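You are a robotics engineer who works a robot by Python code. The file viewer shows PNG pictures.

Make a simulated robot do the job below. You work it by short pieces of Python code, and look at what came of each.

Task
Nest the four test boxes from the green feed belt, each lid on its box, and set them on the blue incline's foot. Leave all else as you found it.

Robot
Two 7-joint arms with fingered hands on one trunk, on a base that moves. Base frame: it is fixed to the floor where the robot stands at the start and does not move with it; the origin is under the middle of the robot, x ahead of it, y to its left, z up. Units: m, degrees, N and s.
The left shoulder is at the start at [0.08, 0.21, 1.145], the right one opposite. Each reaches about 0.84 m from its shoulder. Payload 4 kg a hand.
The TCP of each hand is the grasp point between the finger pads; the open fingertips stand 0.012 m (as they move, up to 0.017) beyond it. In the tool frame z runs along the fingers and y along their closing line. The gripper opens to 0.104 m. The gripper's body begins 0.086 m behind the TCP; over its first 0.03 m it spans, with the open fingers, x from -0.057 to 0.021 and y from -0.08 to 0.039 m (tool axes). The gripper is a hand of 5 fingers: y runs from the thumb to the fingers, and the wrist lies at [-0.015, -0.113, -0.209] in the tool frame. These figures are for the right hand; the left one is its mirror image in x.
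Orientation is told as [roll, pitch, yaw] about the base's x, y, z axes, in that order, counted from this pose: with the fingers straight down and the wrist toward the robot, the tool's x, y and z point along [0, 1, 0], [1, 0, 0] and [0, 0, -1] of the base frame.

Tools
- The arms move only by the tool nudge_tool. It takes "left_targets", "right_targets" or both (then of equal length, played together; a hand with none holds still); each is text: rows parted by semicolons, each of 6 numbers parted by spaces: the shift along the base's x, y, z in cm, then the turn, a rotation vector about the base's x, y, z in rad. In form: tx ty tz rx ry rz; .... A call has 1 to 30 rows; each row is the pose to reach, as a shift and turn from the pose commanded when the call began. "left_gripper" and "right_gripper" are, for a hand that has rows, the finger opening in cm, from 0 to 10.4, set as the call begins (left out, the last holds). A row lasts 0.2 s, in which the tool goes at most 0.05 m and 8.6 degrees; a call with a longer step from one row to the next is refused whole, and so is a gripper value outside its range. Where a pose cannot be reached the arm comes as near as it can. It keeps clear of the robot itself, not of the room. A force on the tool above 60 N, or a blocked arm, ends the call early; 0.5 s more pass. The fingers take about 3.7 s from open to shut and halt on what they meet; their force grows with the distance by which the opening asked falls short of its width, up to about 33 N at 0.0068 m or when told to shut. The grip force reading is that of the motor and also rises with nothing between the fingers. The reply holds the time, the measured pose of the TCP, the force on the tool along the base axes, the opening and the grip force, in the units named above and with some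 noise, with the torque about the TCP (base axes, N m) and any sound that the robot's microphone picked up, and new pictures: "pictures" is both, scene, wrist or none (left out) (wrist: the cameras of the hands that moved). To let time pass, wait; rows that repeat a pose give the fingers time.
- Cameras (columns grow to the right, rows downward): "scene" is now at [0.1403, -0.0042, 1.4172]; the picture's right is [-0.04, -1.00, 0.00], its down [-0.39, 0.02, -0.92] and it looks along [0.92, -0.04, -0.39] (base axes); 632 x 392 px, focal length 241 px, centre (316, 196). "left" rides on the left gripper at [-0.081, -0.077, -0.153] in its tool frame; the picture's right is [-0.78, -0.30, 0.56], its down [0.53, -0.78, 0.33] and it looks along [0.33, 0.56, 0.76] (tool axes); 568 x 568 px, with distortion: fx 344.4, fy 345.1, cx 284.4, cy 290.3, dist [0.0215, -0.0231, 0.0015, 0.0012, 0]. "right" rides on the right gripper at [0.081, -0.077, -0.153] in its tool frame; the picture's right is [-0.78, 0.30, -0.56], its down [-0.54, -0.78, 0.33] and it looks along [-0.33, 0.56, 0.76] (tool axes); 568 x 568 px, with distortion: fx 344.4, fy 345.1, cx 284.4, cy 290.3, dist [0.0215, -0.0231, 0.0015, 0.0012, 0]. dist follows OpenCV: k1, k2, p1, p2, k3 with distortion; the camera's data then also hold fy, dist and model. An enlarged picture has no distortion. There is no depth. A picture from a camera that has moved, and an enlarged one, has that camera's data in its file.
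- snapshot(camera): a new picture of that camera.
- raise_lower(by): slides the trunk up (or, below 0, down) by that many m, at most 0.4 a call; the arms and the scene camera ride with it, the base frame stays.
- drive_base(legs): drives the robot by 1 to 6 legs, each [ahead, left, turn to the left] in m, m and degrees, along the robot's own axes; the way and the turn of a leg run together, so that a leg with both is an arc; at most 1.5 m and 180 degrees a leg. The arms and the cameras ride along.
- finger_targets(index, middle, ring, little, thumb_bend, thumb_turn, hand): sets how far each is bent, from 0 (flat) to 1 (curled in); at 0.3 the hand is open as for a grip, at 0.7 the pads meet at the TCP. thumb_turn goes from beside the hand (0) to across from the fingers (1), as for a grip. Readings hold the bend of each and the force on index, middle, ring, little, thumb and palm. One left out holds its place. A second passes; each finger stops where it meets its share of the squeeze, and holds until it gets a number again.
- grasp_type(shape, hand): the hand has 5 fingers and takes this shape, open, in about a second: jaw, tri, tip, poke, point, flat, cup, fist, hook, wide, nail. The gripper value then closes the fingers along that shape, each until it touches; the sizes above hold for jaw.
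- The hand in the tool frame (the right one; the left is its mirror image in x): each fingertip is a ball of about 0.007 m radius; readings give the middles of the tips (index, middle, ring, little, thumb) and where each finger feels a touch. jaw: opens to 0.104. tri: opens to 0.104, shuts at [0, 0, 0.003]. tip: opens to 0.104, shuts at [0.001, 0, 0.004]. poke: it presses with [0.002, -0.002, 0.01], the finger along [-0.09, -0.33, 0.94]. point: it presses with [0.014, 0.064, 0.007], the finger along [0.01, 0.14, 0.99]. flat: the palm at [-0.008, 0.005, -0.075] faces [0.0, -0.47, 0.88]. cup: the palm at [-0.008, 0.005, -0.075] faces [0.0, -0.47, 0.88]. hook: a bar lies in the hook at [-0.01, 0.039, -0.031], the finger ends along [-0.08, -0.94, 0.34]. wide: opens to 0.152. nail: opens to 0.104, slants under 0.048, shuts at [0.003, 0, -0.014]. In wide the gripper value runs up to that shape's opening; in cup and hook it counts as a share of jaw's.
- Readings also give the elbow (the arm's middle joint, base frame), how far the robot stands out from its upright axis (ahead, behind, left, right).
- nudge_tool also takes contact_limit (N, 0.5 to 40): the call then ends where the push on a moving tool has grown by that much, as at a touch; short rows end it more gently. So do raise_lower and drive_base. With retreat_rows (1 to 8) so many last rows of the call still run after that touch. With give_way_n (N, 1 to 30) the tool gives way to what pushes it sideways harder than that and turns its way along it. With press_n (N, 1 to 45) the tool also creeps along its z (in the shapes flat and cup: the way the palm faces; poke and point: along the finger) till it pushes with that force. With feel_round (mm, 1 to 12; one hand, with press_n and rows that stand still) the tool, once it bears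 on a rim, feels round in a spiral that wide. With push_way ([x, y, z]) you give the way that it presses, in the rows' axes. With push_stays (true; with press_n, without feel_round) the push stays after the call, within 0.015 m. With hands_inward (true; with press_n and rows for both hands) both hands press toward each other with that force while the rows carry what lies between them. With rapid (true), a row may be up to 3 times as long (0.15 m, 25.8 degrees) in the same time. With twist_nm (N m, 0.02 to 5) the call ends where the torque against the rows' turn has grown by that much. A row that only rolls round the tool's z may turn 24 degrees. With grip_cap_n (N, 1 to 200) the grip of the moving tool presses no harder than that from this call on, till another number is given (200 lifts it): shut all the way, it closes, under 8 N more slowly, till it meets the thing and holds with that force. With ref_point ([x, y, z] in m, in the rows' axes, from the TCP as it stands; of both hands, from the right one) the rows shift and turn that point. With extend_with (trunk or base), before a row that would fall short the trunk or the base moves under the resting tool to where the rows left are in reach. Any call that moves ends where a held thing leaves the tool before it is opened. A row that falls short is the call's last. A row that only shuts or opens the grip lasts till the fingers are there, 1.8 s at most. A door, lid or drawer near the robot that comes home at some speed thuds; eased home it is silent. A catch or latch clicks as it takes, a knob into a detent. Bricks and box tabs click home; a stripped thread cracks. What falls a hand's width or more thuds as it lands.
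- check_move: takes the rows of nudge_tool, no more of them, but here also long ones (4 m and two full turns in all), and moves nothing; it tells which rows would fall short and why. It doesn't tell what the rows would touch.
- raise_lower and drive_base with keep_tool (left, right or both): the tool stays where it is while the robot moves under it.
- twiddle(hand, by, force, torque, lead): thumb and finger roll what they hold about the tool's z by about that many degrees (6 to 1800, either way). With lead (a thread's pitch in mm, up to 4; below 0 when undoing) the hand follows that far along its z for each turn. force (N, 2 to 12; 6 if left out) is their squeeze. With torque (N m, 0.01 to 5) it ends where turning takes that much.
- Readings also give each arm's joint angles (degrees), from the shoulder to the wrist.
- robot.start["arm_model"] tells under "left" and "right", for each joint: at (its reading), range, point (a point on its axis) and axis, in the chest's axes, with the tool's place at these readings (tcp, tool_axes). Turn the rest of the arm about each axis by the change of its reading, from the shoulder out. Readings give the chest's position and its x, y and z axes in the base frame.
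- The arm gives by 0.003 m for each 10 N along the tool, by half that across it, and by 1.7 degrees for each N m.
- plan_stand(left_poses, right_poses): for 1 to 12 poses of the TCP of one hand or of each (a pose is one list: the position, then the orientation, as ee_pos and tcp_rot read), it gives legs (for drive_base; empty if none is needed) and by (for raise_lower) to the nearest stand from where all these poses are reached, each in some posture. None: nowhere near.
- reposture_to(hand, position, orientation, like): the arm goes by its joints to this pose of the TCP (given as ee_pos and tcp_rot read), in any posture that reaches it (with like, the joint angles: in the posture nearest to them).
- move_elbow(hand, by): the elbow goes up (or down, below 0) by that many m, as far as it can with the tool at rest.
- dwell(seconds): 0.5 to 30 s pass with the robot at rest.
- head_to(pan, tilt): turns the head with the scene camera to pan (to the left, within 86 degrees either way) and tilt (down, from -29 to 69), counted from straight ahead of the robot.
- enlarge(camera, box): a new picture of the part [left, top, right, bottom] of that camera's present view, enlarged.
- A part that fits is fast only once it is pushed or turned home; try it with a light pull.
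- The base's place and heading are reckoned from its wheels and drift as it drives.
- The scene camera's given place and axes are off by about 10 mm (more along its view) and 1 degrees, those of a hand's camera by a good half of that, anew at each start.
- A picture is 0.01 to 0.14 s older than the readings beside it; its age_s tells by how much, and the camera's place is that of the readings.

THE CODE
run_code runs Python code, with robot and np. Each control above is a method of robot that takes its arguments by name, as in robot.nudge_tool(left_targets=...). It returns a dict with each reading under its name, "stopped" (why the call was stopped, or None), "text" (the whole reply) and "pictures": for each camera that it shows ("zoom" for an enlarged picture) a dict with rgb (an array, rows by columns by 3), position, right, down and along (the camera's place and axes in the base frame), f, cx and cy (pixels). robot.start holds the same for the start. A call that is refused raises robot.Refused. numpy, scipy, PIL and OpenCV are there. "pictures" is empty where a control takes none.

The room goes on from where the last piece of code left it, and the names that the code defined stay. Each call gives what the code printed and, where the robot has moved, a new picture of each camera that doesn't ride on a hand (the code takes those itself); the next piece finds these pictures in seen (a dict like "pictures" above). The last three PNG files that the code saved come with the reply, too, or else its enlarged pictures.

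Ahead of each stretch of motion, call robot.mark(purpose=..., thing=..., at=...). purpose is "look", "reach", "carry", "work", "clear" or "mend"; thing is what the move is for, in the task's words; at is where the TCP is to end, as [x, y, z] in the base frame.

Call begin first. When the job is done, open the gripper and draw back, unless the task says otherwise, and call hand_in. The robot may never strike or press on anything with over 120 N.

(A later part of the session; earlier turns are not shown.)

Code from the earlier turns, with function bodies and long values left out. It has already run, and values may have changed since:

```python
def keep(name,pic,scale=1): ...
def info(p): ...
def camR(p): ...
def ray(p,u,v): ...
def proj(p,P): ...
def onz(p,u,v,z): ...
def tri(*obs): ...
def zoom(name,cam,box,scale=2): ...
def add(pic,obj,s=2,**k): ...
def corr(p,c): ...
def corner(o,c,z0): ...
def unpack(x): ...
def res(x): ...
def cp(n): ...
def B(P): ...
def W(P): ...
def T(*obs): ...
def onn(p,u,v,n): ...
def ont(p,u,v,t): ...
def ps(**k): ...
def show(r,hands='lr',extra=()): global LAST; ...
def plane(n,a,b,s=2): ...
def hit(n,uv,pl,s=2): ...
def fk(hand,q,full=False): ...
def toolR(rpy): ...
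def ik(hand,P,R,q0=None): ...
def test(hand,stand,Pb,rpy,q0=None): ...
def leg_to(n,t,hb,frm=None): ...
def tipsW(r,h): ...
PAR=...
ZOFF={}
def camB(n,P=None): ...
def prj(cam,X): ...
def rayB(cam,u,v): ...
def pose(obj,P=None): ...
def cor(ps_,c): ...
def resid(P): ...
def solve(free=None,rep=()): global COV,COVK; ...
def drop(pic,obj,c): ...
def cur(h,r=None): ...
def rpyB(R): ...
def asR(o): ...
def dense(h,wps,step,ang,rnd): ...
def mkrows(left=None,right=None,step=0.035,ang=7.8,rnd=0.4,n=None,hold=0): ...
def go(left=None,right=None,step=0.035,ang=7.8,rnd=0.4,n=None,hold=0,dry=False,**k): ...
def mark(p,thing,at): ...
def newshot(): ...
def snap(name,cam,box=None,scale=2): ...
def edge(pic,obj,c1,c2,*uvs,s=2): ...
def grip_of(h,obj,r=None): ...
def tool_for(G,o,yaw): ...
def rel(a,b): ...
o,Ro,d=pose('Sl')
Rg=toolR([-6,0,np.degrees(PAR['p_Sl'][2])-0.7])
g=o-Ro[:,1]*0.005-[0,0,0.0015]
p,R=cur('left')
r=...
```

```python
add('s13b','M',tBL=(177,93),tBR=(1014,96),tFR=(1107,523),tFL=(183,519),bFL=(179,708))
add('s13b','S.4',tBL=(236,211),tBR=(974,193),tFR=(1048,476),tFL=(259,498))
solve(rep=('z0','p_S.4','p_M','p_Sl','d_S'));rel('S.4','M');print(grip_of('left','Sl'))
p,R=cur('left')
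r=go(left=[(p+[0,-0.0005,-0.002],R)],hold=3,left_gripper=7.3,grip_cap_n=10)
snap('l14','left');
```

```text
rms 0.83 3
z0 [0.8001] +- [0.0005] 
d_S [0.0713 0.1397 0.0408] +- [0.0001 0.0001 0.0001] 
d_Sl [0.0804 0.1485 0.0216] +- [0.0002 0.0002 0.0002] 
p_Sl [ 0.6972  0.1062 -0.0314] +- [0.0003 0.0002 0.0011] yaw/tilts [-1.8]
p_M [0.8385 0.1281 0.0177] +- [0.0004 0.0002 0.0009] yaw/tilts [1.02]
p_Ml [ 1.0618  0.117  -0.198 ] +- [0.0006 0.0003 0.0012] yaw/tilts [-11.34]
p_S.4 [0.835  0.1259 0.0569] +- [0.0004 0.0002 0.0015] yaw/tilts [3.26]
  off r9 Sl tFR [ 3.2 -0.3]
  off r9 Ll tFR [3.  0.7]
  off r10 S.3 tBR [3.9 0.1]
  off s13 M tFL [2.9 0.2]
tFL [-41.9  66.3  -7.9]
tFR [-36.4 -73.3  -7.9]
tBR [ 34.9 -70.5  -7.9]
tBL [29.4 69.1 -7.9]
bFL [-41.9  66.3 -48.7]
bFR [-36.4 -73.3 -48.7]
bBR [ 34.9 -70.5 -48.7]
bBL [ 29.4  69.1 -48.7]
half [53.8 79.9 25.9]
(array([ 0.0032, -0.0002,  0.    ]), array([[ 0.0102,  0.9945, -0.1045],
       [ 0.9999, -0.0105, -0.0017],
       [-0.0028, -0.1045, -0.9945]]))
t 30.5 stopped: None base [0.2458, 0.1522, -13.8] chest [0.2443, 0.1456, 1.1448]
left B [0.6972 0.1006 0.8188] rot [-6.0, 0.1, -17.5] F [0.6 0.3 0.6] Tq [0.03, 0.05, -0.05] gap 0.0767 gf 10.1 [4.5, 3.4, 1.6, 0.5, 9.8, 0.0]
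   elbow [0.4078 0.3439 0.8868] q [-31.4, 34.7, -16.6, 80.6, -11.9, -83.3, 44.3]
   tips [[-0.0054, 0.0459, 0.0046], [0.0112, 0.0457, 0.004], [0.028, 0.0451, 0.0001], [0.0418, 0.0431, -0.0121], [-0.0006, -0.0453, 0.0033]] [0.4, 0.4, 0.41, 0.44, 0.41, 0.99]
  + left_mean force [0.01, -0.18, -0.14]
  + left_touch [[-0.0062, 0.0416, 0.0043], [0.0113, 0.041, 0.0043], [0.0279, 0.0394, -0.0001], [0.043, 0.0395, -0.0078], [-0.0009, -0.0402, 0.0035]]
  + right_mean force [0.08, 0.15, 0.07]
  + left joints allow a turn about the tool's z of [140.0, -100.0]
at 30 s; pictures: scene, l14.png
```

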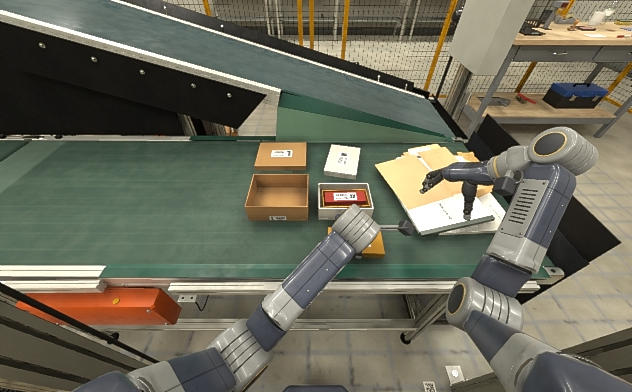

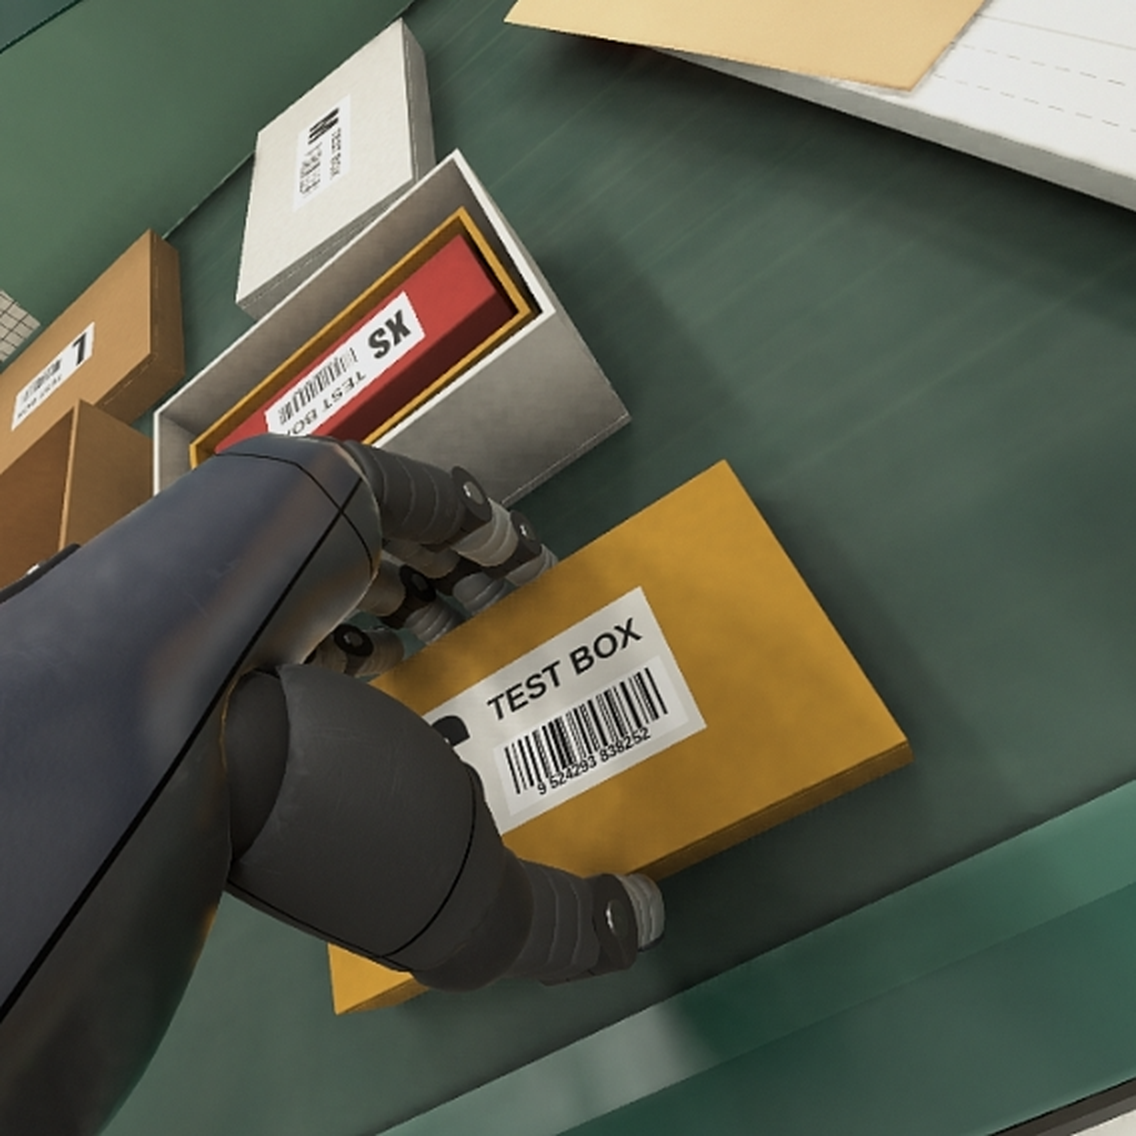

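```python
PAR['p_Sl.1']=PAR['p_Sl'].copy()
add('l14','Sl.1',tBR=(723,459),tFR=(908,739),bFR=(913,761),tFL=(336,1014));edge('l14','Sl.1','tBR','tBL',(370,684))
add('l14','M',tBR=(457,148),tFR=(557,309),bFR=(631,420),tBL=(153,413))
solve(rep=('p_Sl.1',));G=grip_of('left','Sl.1');print(G)
pS=PAR['p_S.4'];pt,Rt=tool_for(G,[pS[0],pS[1]+0.0007,0.879],pS[2]);print(pt,rpyB(Rt))
p,R=cur('left');mark('carry','S lid',[pt[0],pt[1],0.861])
r=go(left=[(p+[0,0,0.008],R,0.004),(p+[0.005,0,0.066],R,0.02),(pt+[-0.02,0,0.016],Rt,0.03),(pt,Rt,0.01)],hold=2)
snap('l15','left');snap('r15','right',[110,0,320,220]);snap('s15','scene',[308,172,388,222]);
```

```text
rms 0.83 3
p_Sl.1 [ 0.6969  0.1061 -0.0132] +- [0.0004 0.0003 0.0022] yaw/tilts [-0.76]
  off r9 Sl tFR [ 3.2 -0.4]
  off r9 Ll tFR [3.  0.8]
  off r10 S.3 tBR [3.9 0.1]
  off s13 M tFL [2.9 0.2]
(array([ 0.0051, -0.0005, -0.0035]), array([[ 0.0283,  0.9941, -0.1045],
       [ 0.9996, -0.0286, -0.0017],
       [-0.0047, -0.1044, -0.9945]]))
[0.8357 0.1212 0.876 ] [-6.      0.1     1.6268]
t 33.4 stopped: None base [0.2458, 0.1523, -13.8] chest [0.2448, 0.1454, 1.1448]
left B [0.8353 0.1212 0.8769] rot [-5.9, 0.1, -13.6] F [-0.3  0.2 -0.2] Tq [0.04, 0.0, -0.01] gap 0.0756 gf 10.0 [4.6, 3.3, 2.1, 0.2, 10.2, 0.0]
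   elbow [0.4937 0.3169 0.9676] q [-26.6, 57.7, -11.3, 52.2, -7.4, -75.8, 37.6]
   tips [[-0.006, 0.0452, 0.0037], [0.0112, 0.0457, 0.004], [0.0264, 0.0456, 0.0], [0.0427, 0.0432, -0.0126], [-0.0001, -0.0448, 0.0036]] [0.4, 0.4, 0.41, 0.45, 0.41, 0.99]
  + left_mean force [0.21, -0.02, -0.4]
  + left_touch [[-0.006, 0.0414, 0.0041], [0.0104, 0.0399, 0.0038], [0.0273, 0.0404, 0.0001], None, [-0.0005, -0.0394, 0.0018]]
  + right_mean force [-0.1, 0.36, 0.3]
  + left joints allow a turn about the tool's z of [90.0, -50.0]
at 33 s; pictures: scene, l15.png, r15.png, s15.png
```

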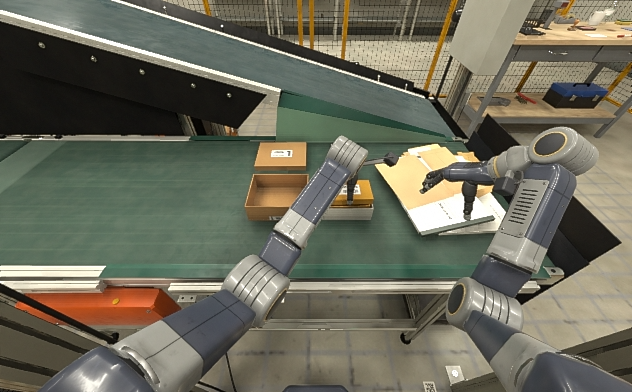

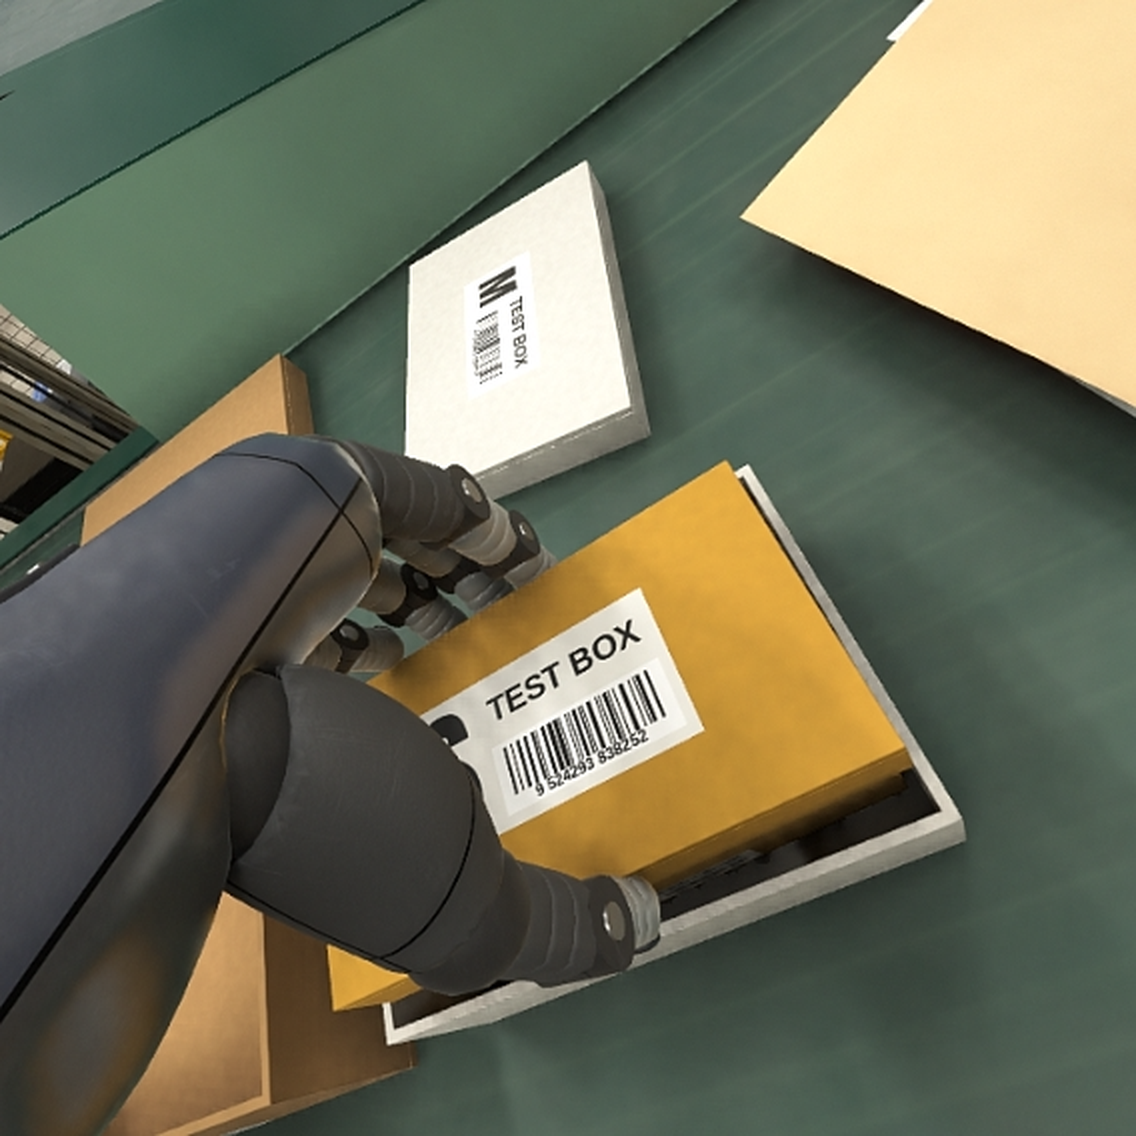

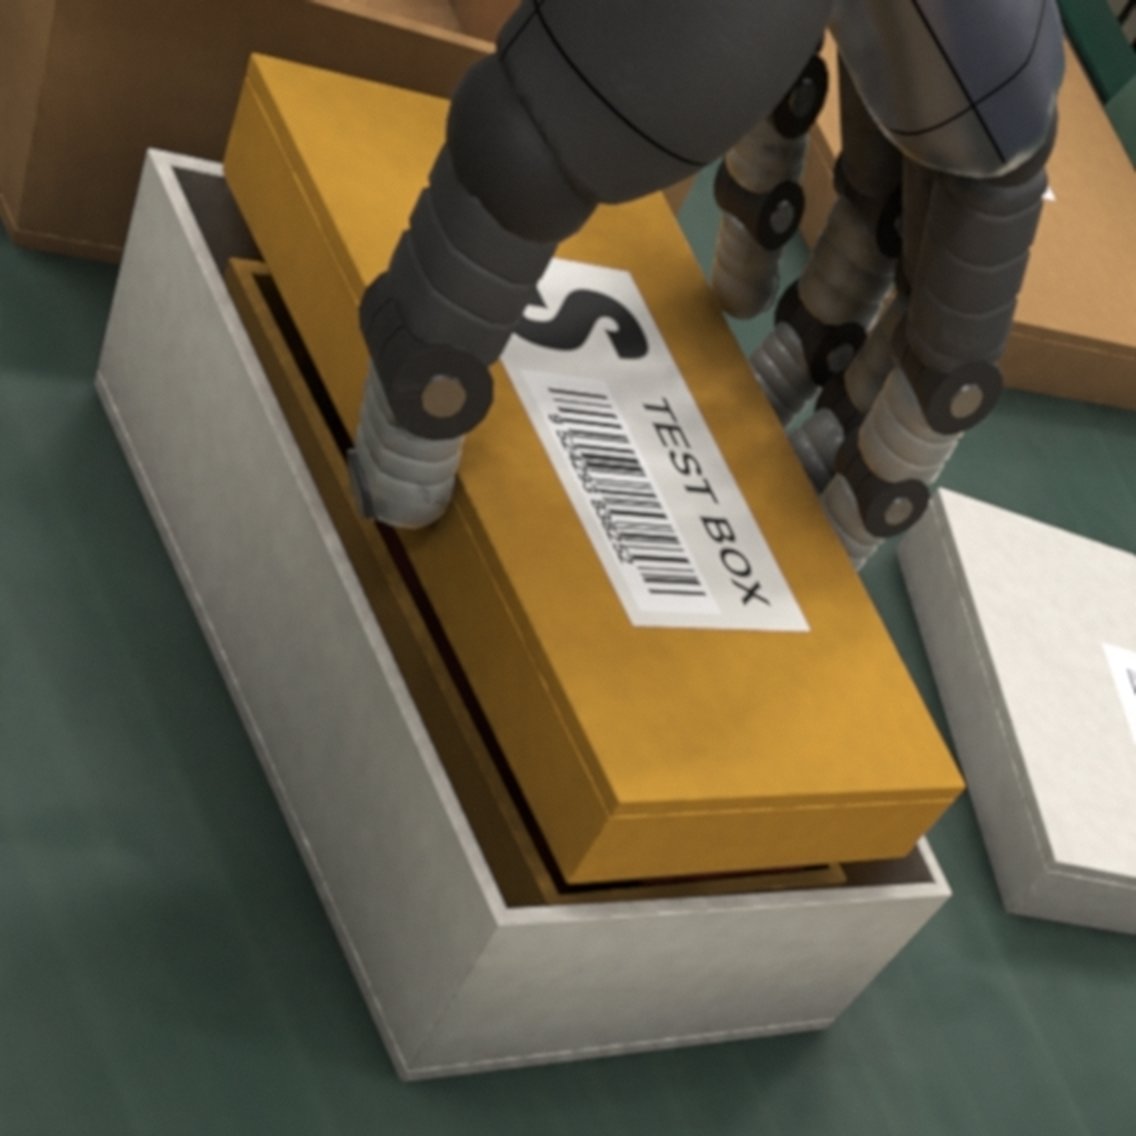

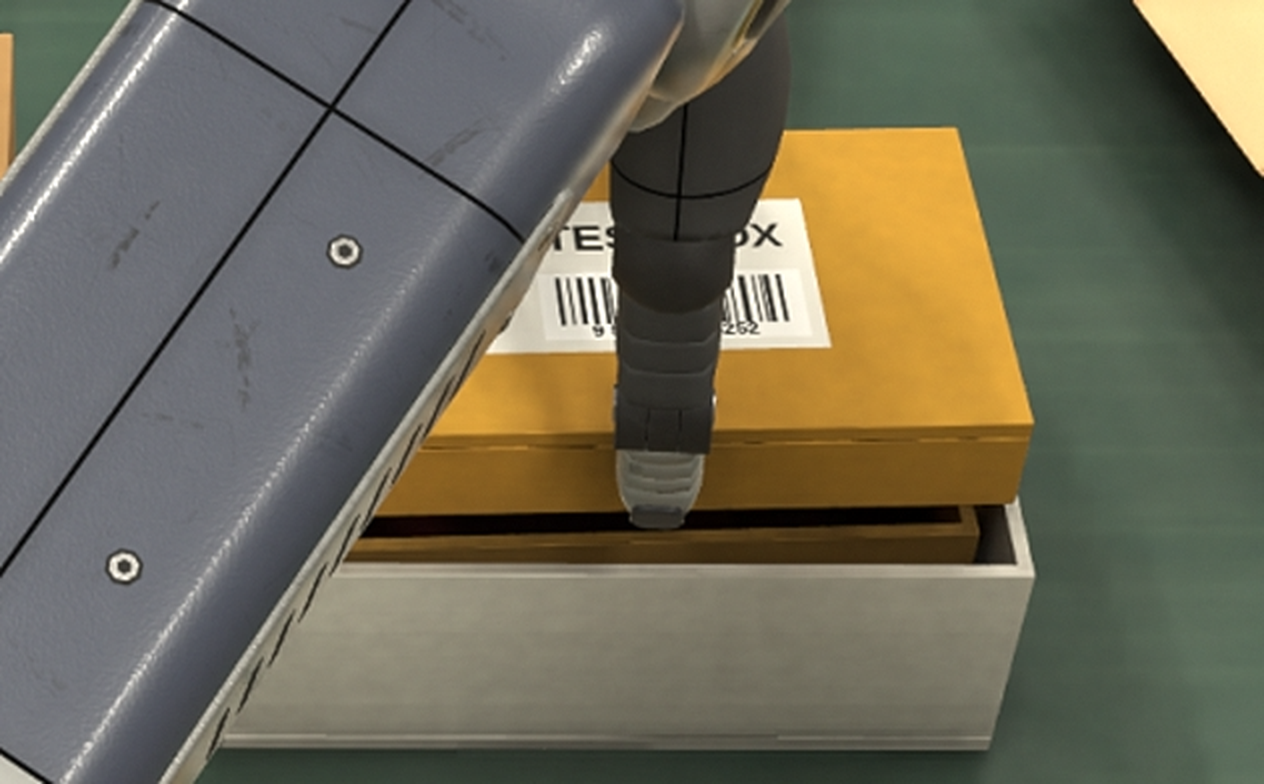

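```python
PAR['p_Sl.2']=np.array([pS[0],pS[1],pS[2],0.879,0,0])
add('l15','Sl.2',tBR=(726,460),tFR=(905,745),bFR=(912,767),tFL=(333,1010));edge('l15','Sl.2','tBR','tBL',(368,683))
add('l15','M',tBR=(748,464),tFR=(962,817),bFR=(966,840),tFL=(387,1046))
add('l15','Ml',tBR=(586,161),tBL=(410,267),tFR=(631,407),bFR=(650,434))
add('r15','Sl.2',tFL=(253,52),bFL=(222,170),tFR=(617,803),tBR=(967,787),bFR=(567,884),bBR=(907,857))
add('r15','M',tFL=(149,149),tFR=(498,925),tBR=(952,894),bFR=(406,1082),bBR=(828,1030))
add('r15','S.4',tFL=(231,257),tBR=(846,881))
add('s15','Sl.2',tBR=(957,127),tFR=(1034,424),bFR=(1015,503));edge('s15','Sl.2','bFR','bFL',(376,517));edge('s15','Sl.2','tFR','tFL',(428,436))
add('s15','M',tFR=(1035,576),bFR=(989,750));add('s15','S.4',tFR=(980,530))
solve(rep=('p_Sl.2','p_S.4','d_S'));rel('Sl.2','S.4');rel('Sl.2','M');G=grip_of('left','Sl.2');print(G)
```

```text
rms 0.84 4
d_S [0.0712 0.1397 0.0409] +- [0.0001 0.0001 0.0001] 
d_Sl [0.0803 0.1485 0.0217] +- [0.0002 0.0002 0.0001] 
p_S.4 [0.8349 0.1261 0.0577] +- [0.0003 0.0002 0.0014] yaw/tilts [3.31]
p_Sl.2 [ 0.8353  0.1267  0.0393  0.8793 -0.0084 -0.001 ] +- [0.0004 0.0002 0.0015 0.0005 0.0019 0.0029] yaw/tilts [ 2.25 -0.48 -0.06]
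  off r9 Sl tFR [ 3.2 -0.4]
  off r9 Ll tFR [3.  0.7]
  off r10 S.3 tBR [ 4.  -0.1]
  off s13 M tFL [2.9 0.2]
tFL [-38.3  75.6  34.5]
tFR [-41.1 -72.9  35.8]
tBR [ 39.2 -74.3  35.8]
tBL [42.  74.1 34.6]
bFL [-38.3  75.4  12.9]
bFR [-41.  -73.1  14.1]
bBR [ 39.3 -74.5  14.2]
bBL [42.  73.9 12.9]
half [35.6 69.9 20.5]
tFL [-44.9  71.9  26.8]
tFR [-41.6 -76.5  28. ]
tBR [ 38.7 -74.8  28.1]
tBL [35.4 73.7 26.8]
bFL [-44.8  71.8   5.1]
bFR [-41.6 -76.7   6.4]
bBR [ 38.7 -74.9   6.4]
bBL [35.5 73.5  5.2]
half [53.7 79.9 25.8]
(array([ 0.0053,  0.0002, -0.0029]), array([[ 0.0128,  0.9955, -0.0944],
       [ 0.9999, -0.0131, -0.0025],
       [-0.0038, -0.0944, -0.9955]]))
at 33 s; pictures: none, as the robot has not moved
```

```python
pS=PAR['p_S.4'];pt,Rt=tool_for(G,[pS[0],pS[1]+0.0006,0.8675],pS[2]);print(pt,rpyB(Rt))
r=go(left=[(pt+[0,0,0.008],Rt,0.004),(pt,Rt,0.004)],rnd=0.1,hold=2,contact_limit=4)
snap('l16','left');snap('r16','right',[110,0,320,220]);snap('s16','scene',[308,172,388,222]);
```

```text
[0.8349 0.1212 0.8651] [-5.417   0.1447  2.5545]
t 34.8 stopped: stopped in row 4 (left hand): the force on the tool changed by as much as was asked; the commanded pose now lies on the row's line, as far along as the tool got base [0.2458, 0.1523, -13.8] chest [0.2446, 0.1455, 1.1447]
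left B [0.8355 0.1189 0.8664] rot [-5.3, 0.1, -12.5] F [0.  1.1 1.2] Tq [-0.04, 0.02, -0.02] gap 0.0756 gf 10.4 [4.2, 3.6, 1.3, 0.0, 9.3, 0.0]
   elbow [0.4909 0.3136 0.9654] q [-27.0, 57.4, -11.6, 50.9, -8.4, -75.0, 39.2]
   tips [[-0.0064, 0.0452, 0.0042], [0.0112, 0.0457, 0.004], [0.0279, 0.0458, 0.0004], [0.0427, 0.0432, -0.0126], [-0.0001, -0.0448, 0.0036]] [0.4, 0.4, 0.4, 0.45, 0.42, 0.99]
  + left_touch [[-0.0061, 0.0414, 0.0035], [0.0112, 0.041, 0.0044], [0.028, 0.0399, 0.0009], None, [-0.0006, -0.0397, 0.0021]]
  + left joints allow a turn about the tool's z of [90.0, -40.0]
  + stopped in row 4 (left hand) the force on the tool changed by as much as was asked; the commanded pose now lies on the row's line, as far along as the tool got
at 35 s; pictures: scene, l16.png, r16.png, s16.png
```

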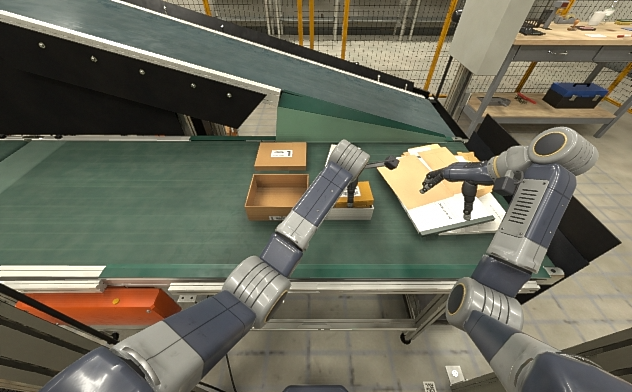

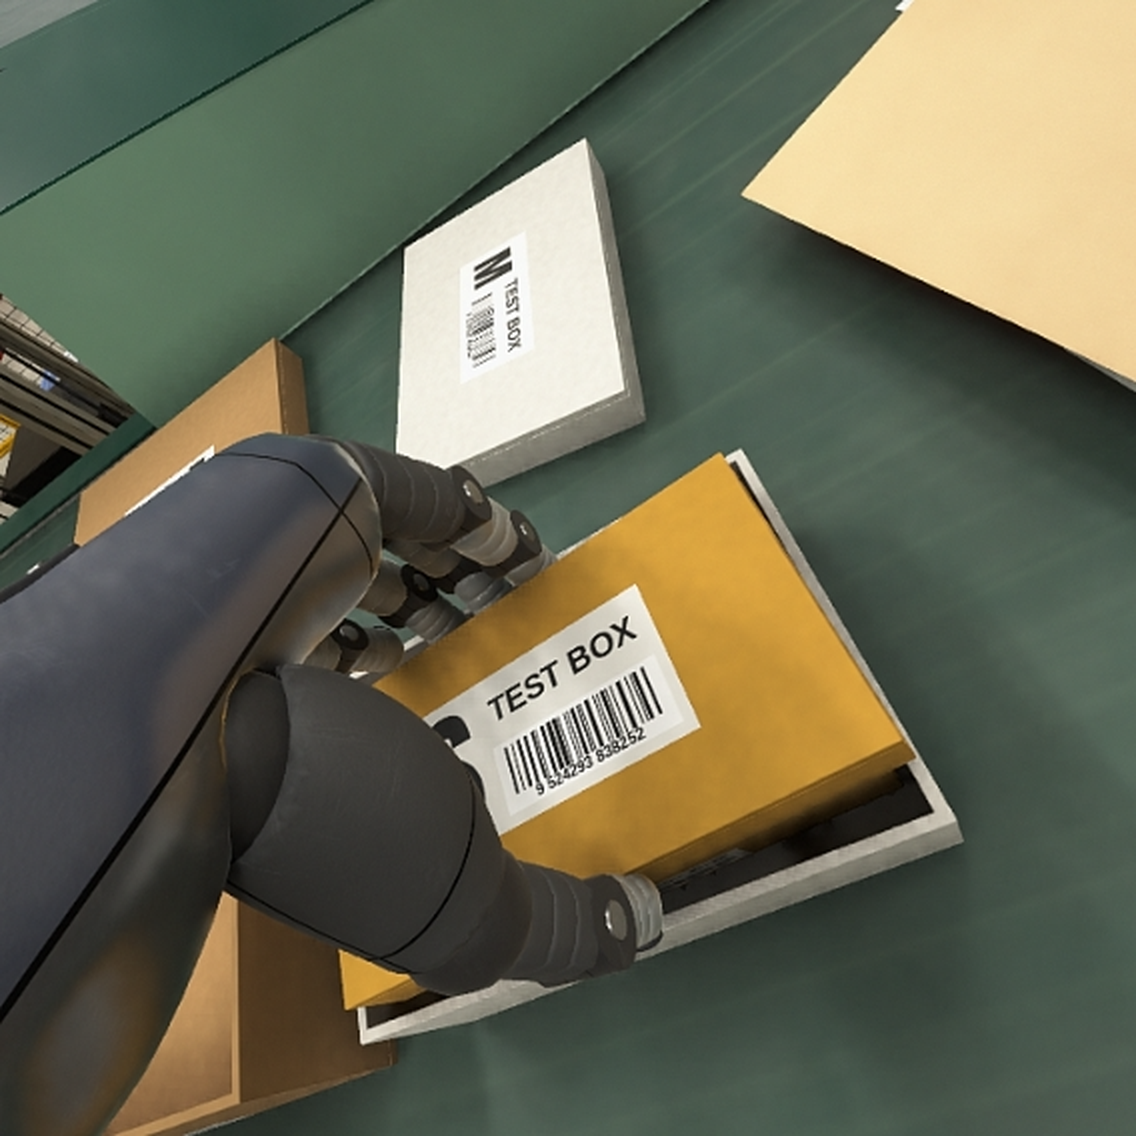

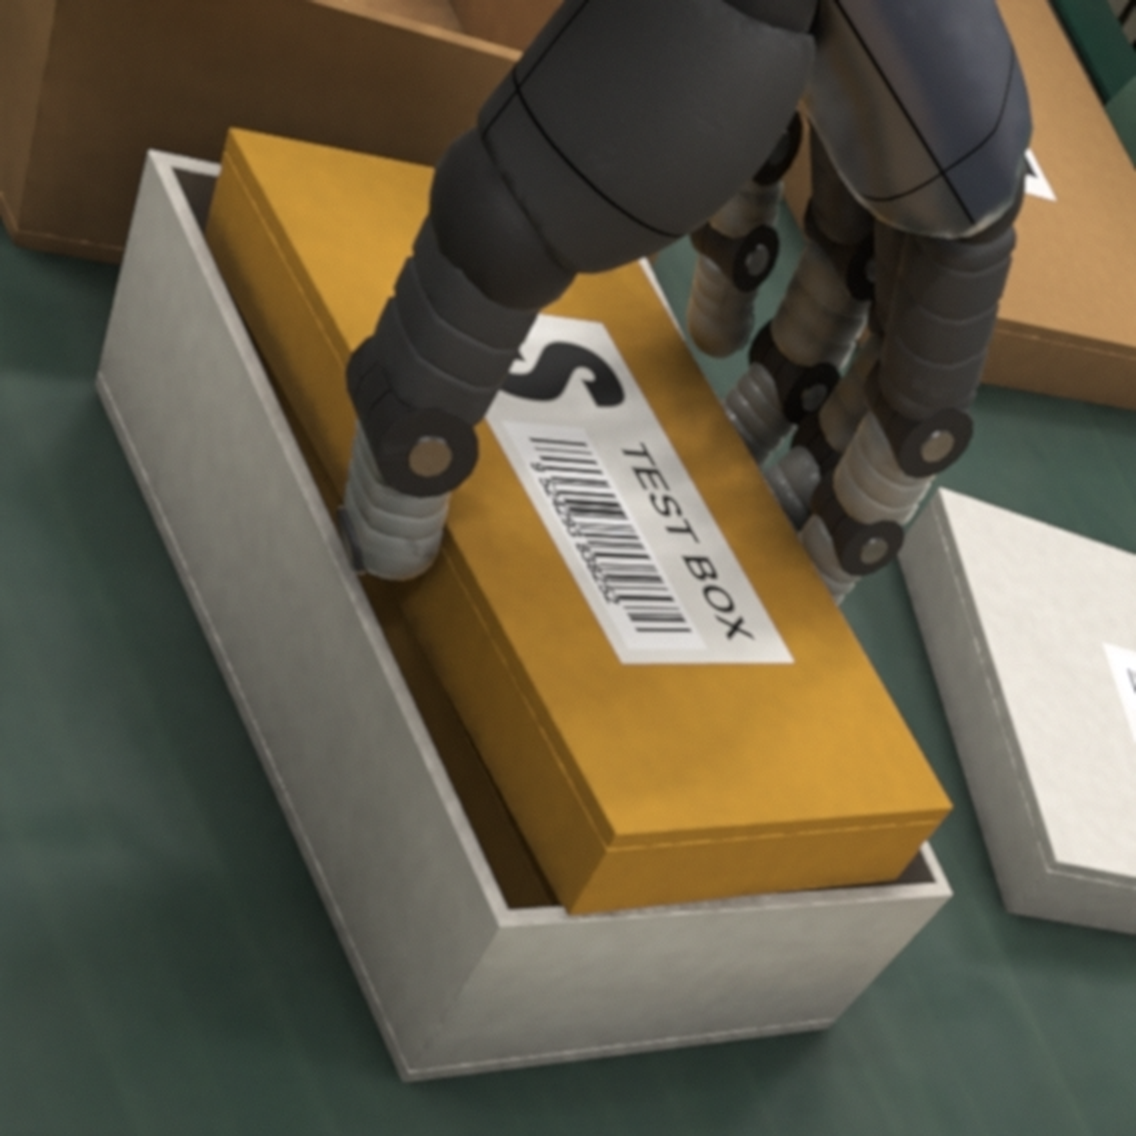

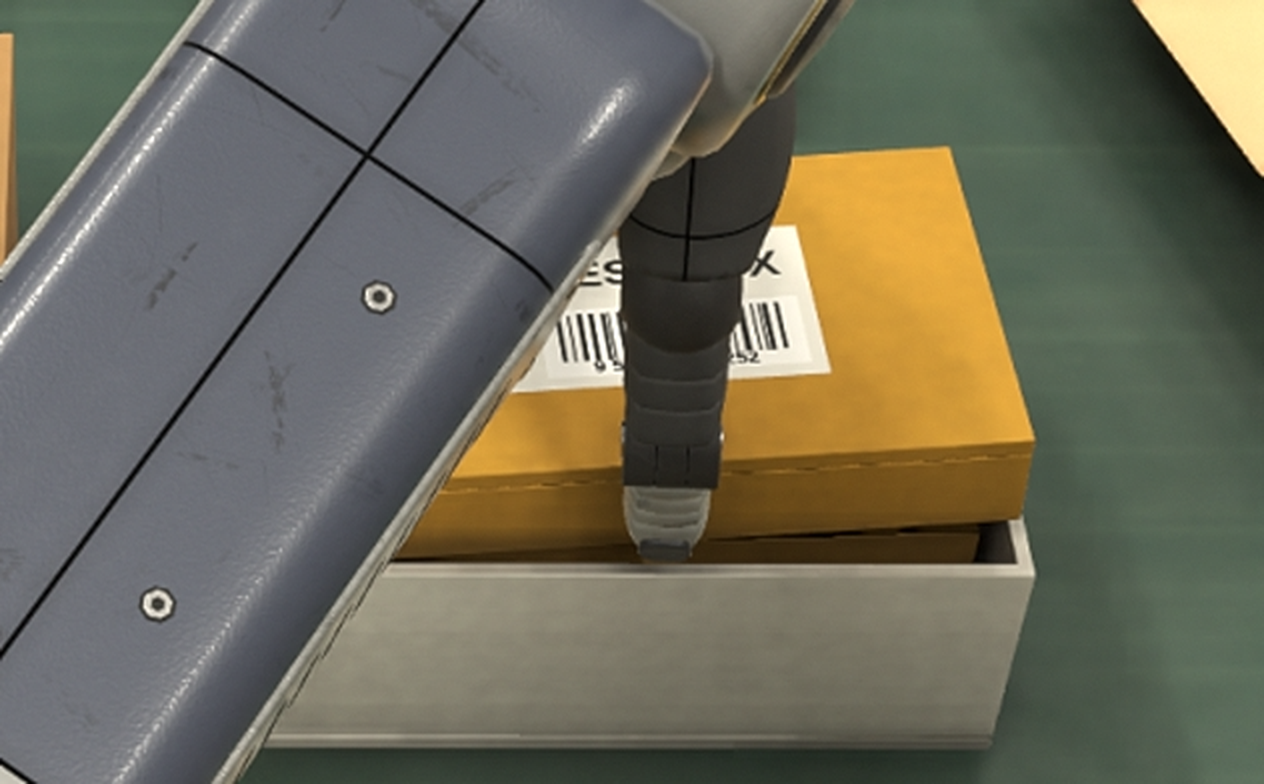

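```python
PAR['p_Sl.3']=np.array([pS[0],pS[1],pS[2],0.87,0,0])
add('l16','Sl.3',tBR=(720,452),tFR=(902,738),bFR=(916,759),tFL=(346,1010));edge('l16','Sl.3','tBR','tBL',(372,686))
add('l16','M',tBR=(741,449),tFR=(958,818),bFR=(963,842),tFL=(362,1045))
add('l16','Ml',tBR=(585,138),tBL=(405,247),tFR=(625,389),bFR=(645,420))
add('r16','Sl.3',tFL=(231,127),tFR=(614,837),tBR=(954,806),bFR=(570,915))
add('r16','M',tFL=(149,149),tFR=(498,925),tBR=(952,894),bFR=(406,1082),bBR=(828,1030))
add('s16','Sl.3',tBR=(948,146),tFR=(1036,438),bFR=(1022,517));edge('s16','Sl.3','bFR','bFL',(397,559));edge('s16','Sl.3','tFR','tFL',(452,479))
add('s16','M',tFR=(1035,576),bFR=(989,750))
solve(rep=('p_Sl.3',));rel('Sl.3','S.4');rel('Sl.3','M');G=grip_of('left','Sl.3');print(G)
```

```text
rms 0.85 4
p_Sl.3 [ 0.8349  0.1259  0.0634  0.8702 -0.0503  0.0018] +- [0.0003 0.0002 0.0016 0.0005 0.0021 0.0033] yaw/tilts [ 3.63 -2.88  0.1 ]
  off r9 Sl tFR [ 3.3 -0.4]
  off r9 Ll tFR [3.1 0.8]
  off r10 S.3 tBR [ 4. -0.]
  off s13 M tFL [2.9 0.2]
  off r15 M bFR [-2.8  0. ]
tFL [-40.3  73.6  22.5]
tFR [-39.4 -74.6  29.9]
tBR [ 40.8 -74.1  29.5]
tBL [39.9 74.1 22.1]
bFL [-40.4  72.6   1. ]
bFR [-39.5 -75.7   8.4]
bBR [ 40.7 -75.2   8. ]
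bBL [39.8 73.   0.6]
half [35.6 69.8 20.4]
tFL [-46.7  69.9  14.7]
tFR [-39.9 -78.1  22.2]
tBR [ 40.2 -74.5  21.7]
tBL [33.4 73.6 14.3]
bFL [-46.8  68.8  -6.8]
bFR [-40.  -79.2   0.6]
bBR [ 40.2 -75.6   0.2]
bBL [33.4 72.5 -7.2]
half [53.7 79.8 25.8]
(array([ 0.0067, -0.0002, -0.0044]), array([[ 0.0181,  0.9989, -0.0423],
       [ 0.9998, -0.018 ,  0.0024],
       [ 0.0016, -0.0424, -0.9991]]))
at 35 s; pictures: none, as the robot has not moved
```

```python
p,R=cur('left');pS=PAR['p_S.4']
pt,Rt=tool_for(G,[pS[0],pS[1]+0.0014,0.8688],pS[2]-0.002);print(pt,rpyB(Rt))
mark('mend','S lid',pt)
r=go(left=[(p+[0,0.0032,0.0007],R,0.0015),(pt,Rt,0.001)],ang=1.0,rnd=0.1,hold=2,contact_limit=4)
snap('l17','left');snap('r17','right',[110,0,320,220]);snap('s17','scene',[308,172,388,222]);
```

```text
[0.8352 0.1207 0.8647] [-2.4268 -0.1355  2.1511]
t 36.7 stopped: None base [0.2458, 0.1523, -13.8] chest [0.2447, 0.1455, 1.1448]
left B [0.8335 0.1221 0.8651] rot [-2.7, -0.1, -13.0] F [0.1 1.1 0.7] Tq [-0.04, 0.08, -0.03] gap 0.0756 gf 10.3 [4.6, 3.5, 1.2, 0.0, 9.2, 0.1]
   elbow [0.4903 0.3142 0.9685] q [-27.4, 58.0, -12.6, 49.7, -9.7, -75.6, 38.9]
   tips [[-0.0064, 0.0452, 0.0042], [0.0112, 0.0457, 0.004], [0.0279, 0.0458, 0.0004], [0.0427, 0.0432, -0.0126], [-0.0007, -0.0453, 0.0027]] [0.4, 0.4, 0.41, 0.45, 0.42, 0.99]
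  + left_mean force [0.63, 0.38, 1.02]
  + left_touch [[-0.0065, 0.0406, 0.0054], [0.0106, 0.041, 0.0042], [0.0276, 0.0398, 0.0013], None, [-0.0012, -0.0393, 0.0018]]
  + right_mean force [0.16, -0.18, 0.16]
  + left joints allow a turn about the tool's z of [80.0, -40.0]
at 37 s; pictures: scene, l17.png, r17.png, s17.png
```

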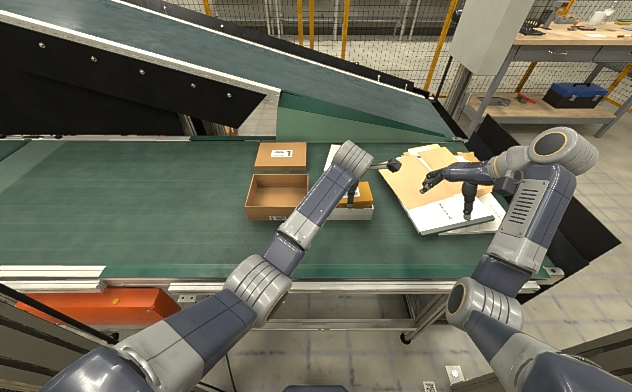

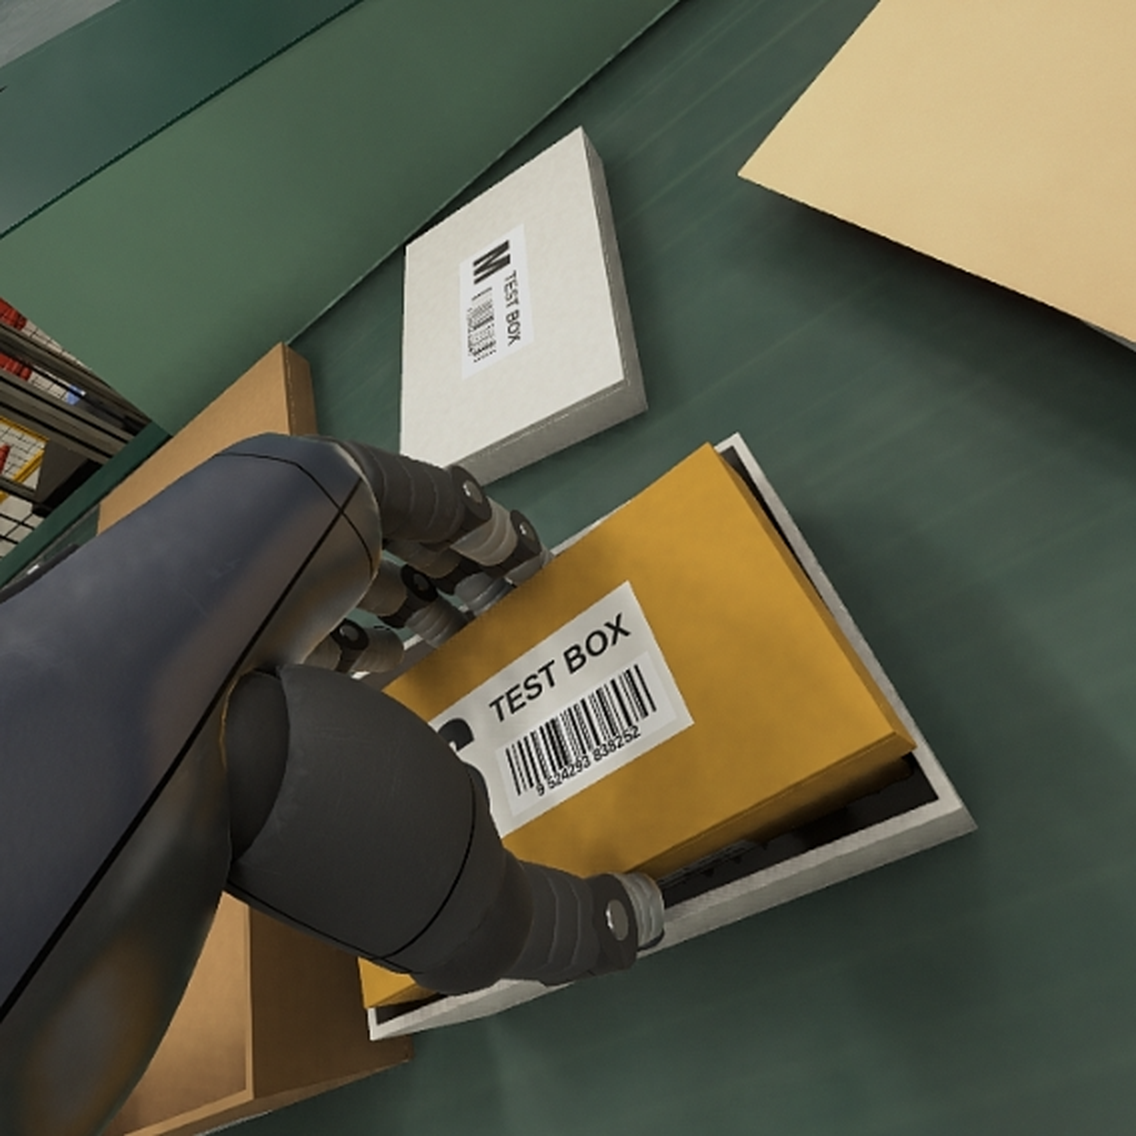

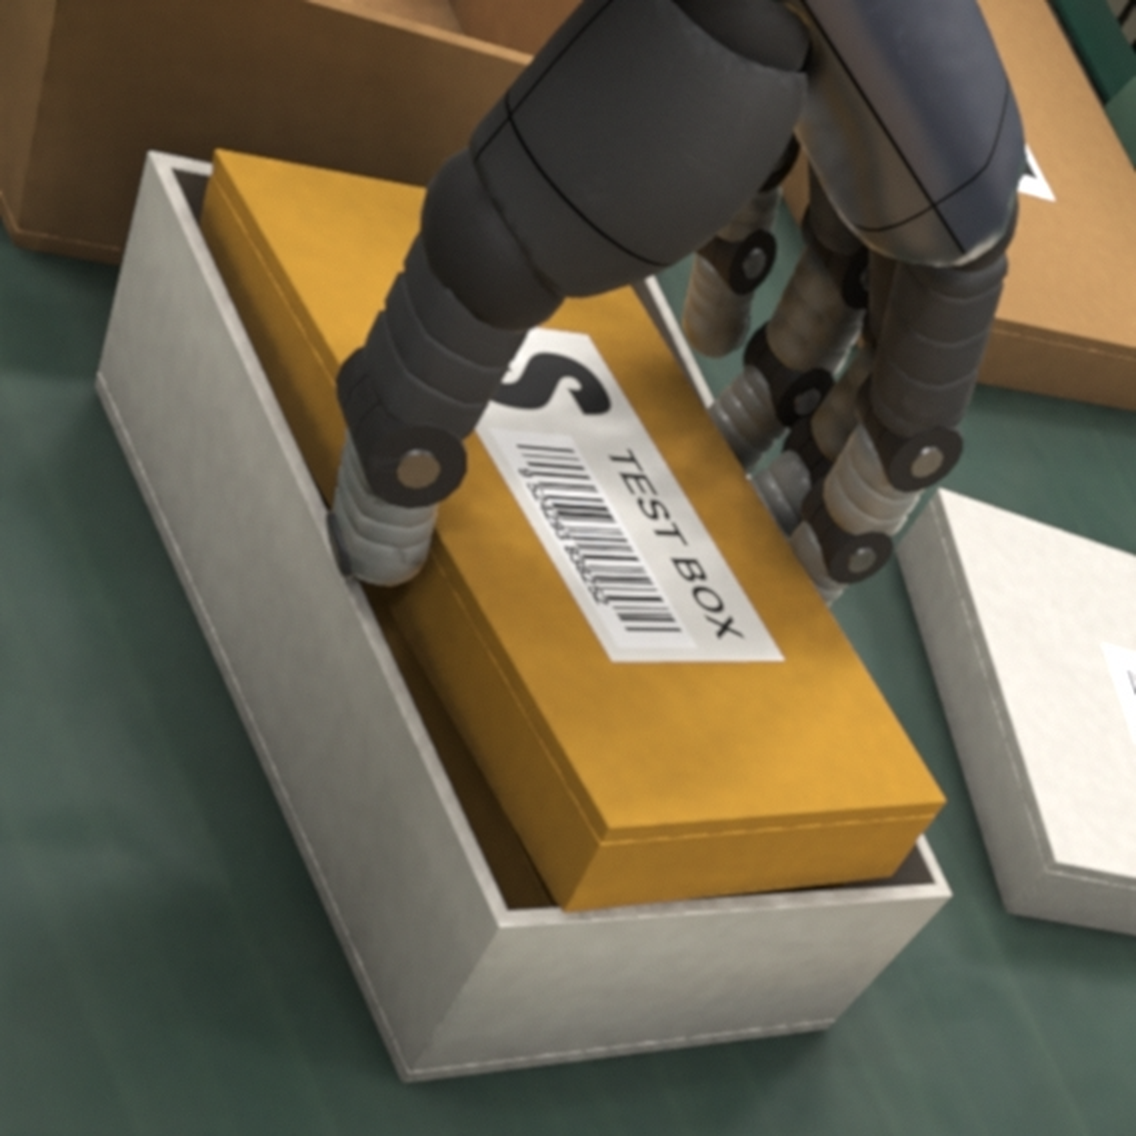

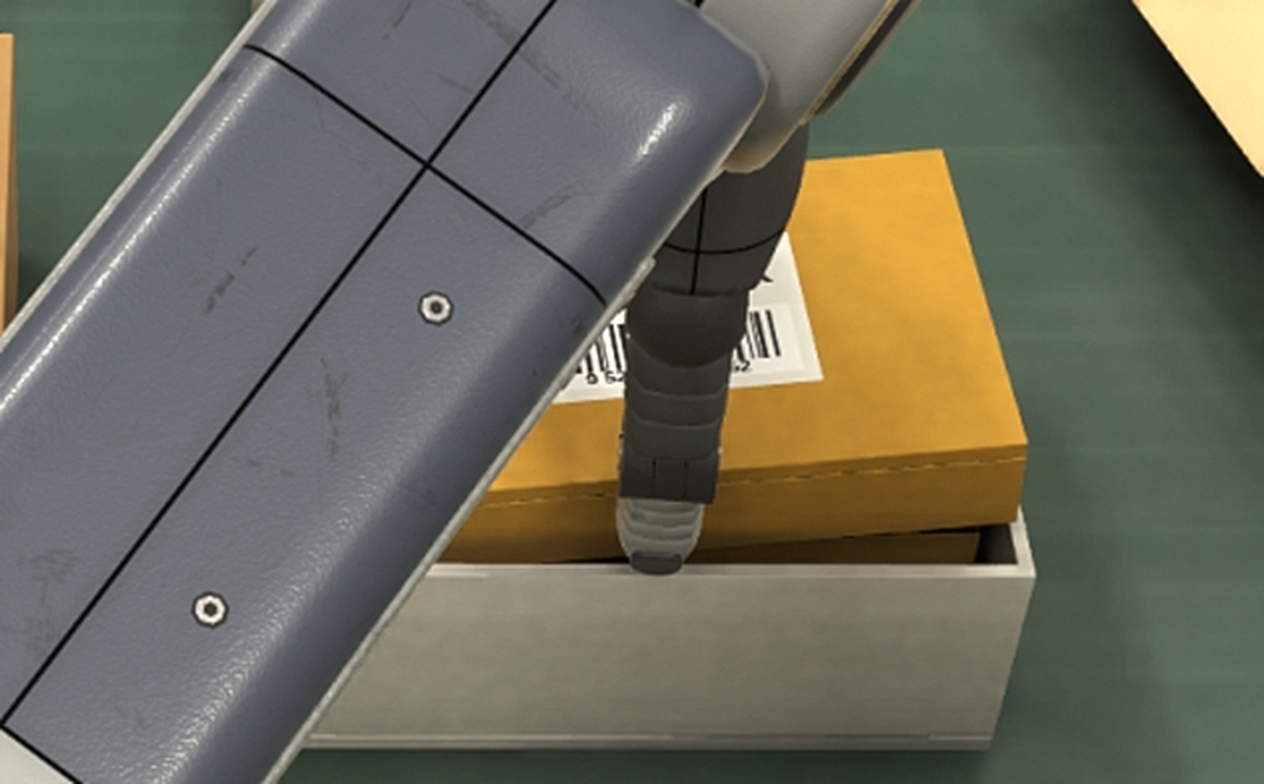

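```python
PAR['p_Sl.4']=PAR['p_Sl.3'].copy()
add('l17','Sl.4',tBR=(708,442),tFR=(894,731),bFR=(916,748),tFL=(366,1008));edge('l17','Sl.4','tBR','tBL',(381,691))
add('l17','M',tBR=(737,432),tFR=(964,805),bFR=(977,828),tFL=(372,1040))
add('l17','Ml',tBR=(581,126),tBL=(406,246),tFR=(625,378),bFR=(648,409))
add('r17','Sl.4',tFL=(216,149),tFR=(607,831),tBR=(947,800),bFR=(564,911),bBR=(891,875))
add('r17','M',tFL=(149,149),tFR=(498,925),tBR=(952,894),bFR=(406,1082),bBR=(828,1030))
add('s17','Sl.4',tBR=(942,149),tFR=(1028,442),bFR=(1018,521));edge('s17','Sl.4','bFR','bFL',(580,561));edge('s17','Sl.4','tFR','tFL',(490,491))
add('s17','M',tFR=(1035,576),bFR=(989,750))
solve(rep=('p_Sl.4',));rel('Sl.4','S.4');rel('Sl.4','M');G=grip_of('left','Sl.4');print(G)
snap('l17z','left',[405,330,500,425]);snap('r17z','right',[180,125,275,220]);
```

```text
rms 0.85 4
p_Sl.4 [ 0.8342  0.1273  0.0642  0.8674 -0.083  -0.0023] +- [0.0003 0.0002 0.0015 0.0005 0.0021 0.0029] yaw/tilts [ 3.68 -4.75 -0.13]
  off r9 Sl tFR [ 3.3 -0.5]
  off r9 Ll tFR [3.1 0.8]
  off r10 S.3 tBR [ 4. -0.]
  off s13 M tFL [2.9 0.2]
  off r15 M bFR [-2.8  0. ]
tFL [-41.   74.8  17.2]
tFR [-40.  -73.   29.5]
tBR [ 40.2 -72.5  29.2]
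tBL [39.2 75.3 17. ]
bFL [-41.1  73.   -4.2]
bFR [-40.1 -74.8   8.1]
bBR [ 40.2 -74.3   7.8]
bBL [39.2 73.6 -4.5]
half [35.6 69.8 20.5]
tFL [-47.5  71.1   9.4]
tFR [-40.6 -76.6  21.7]
tBR [ 39.6 -72.9  21.5]
tBL [32.7 74.8  9.2]
bFL [-47.4  69.3 -12. ]
bFR [-40.5 -78.4   0.3]
bBR [ 39.6 -74.7   0.1]
bBL [ 32.7  73.  -12.2]
half [53.7 79.9 25.8]
(array([ 0.005 ,  0.0009, -0.0025]), array([[ 0.0276,  0.999 ,  0.0359],
       [ 0.9996, -0.0277,  0.0025],
       [ 0.0035,  0.0358, -0.9994]]))
at 37 s; pictures: l17z.png, r17z.png
```

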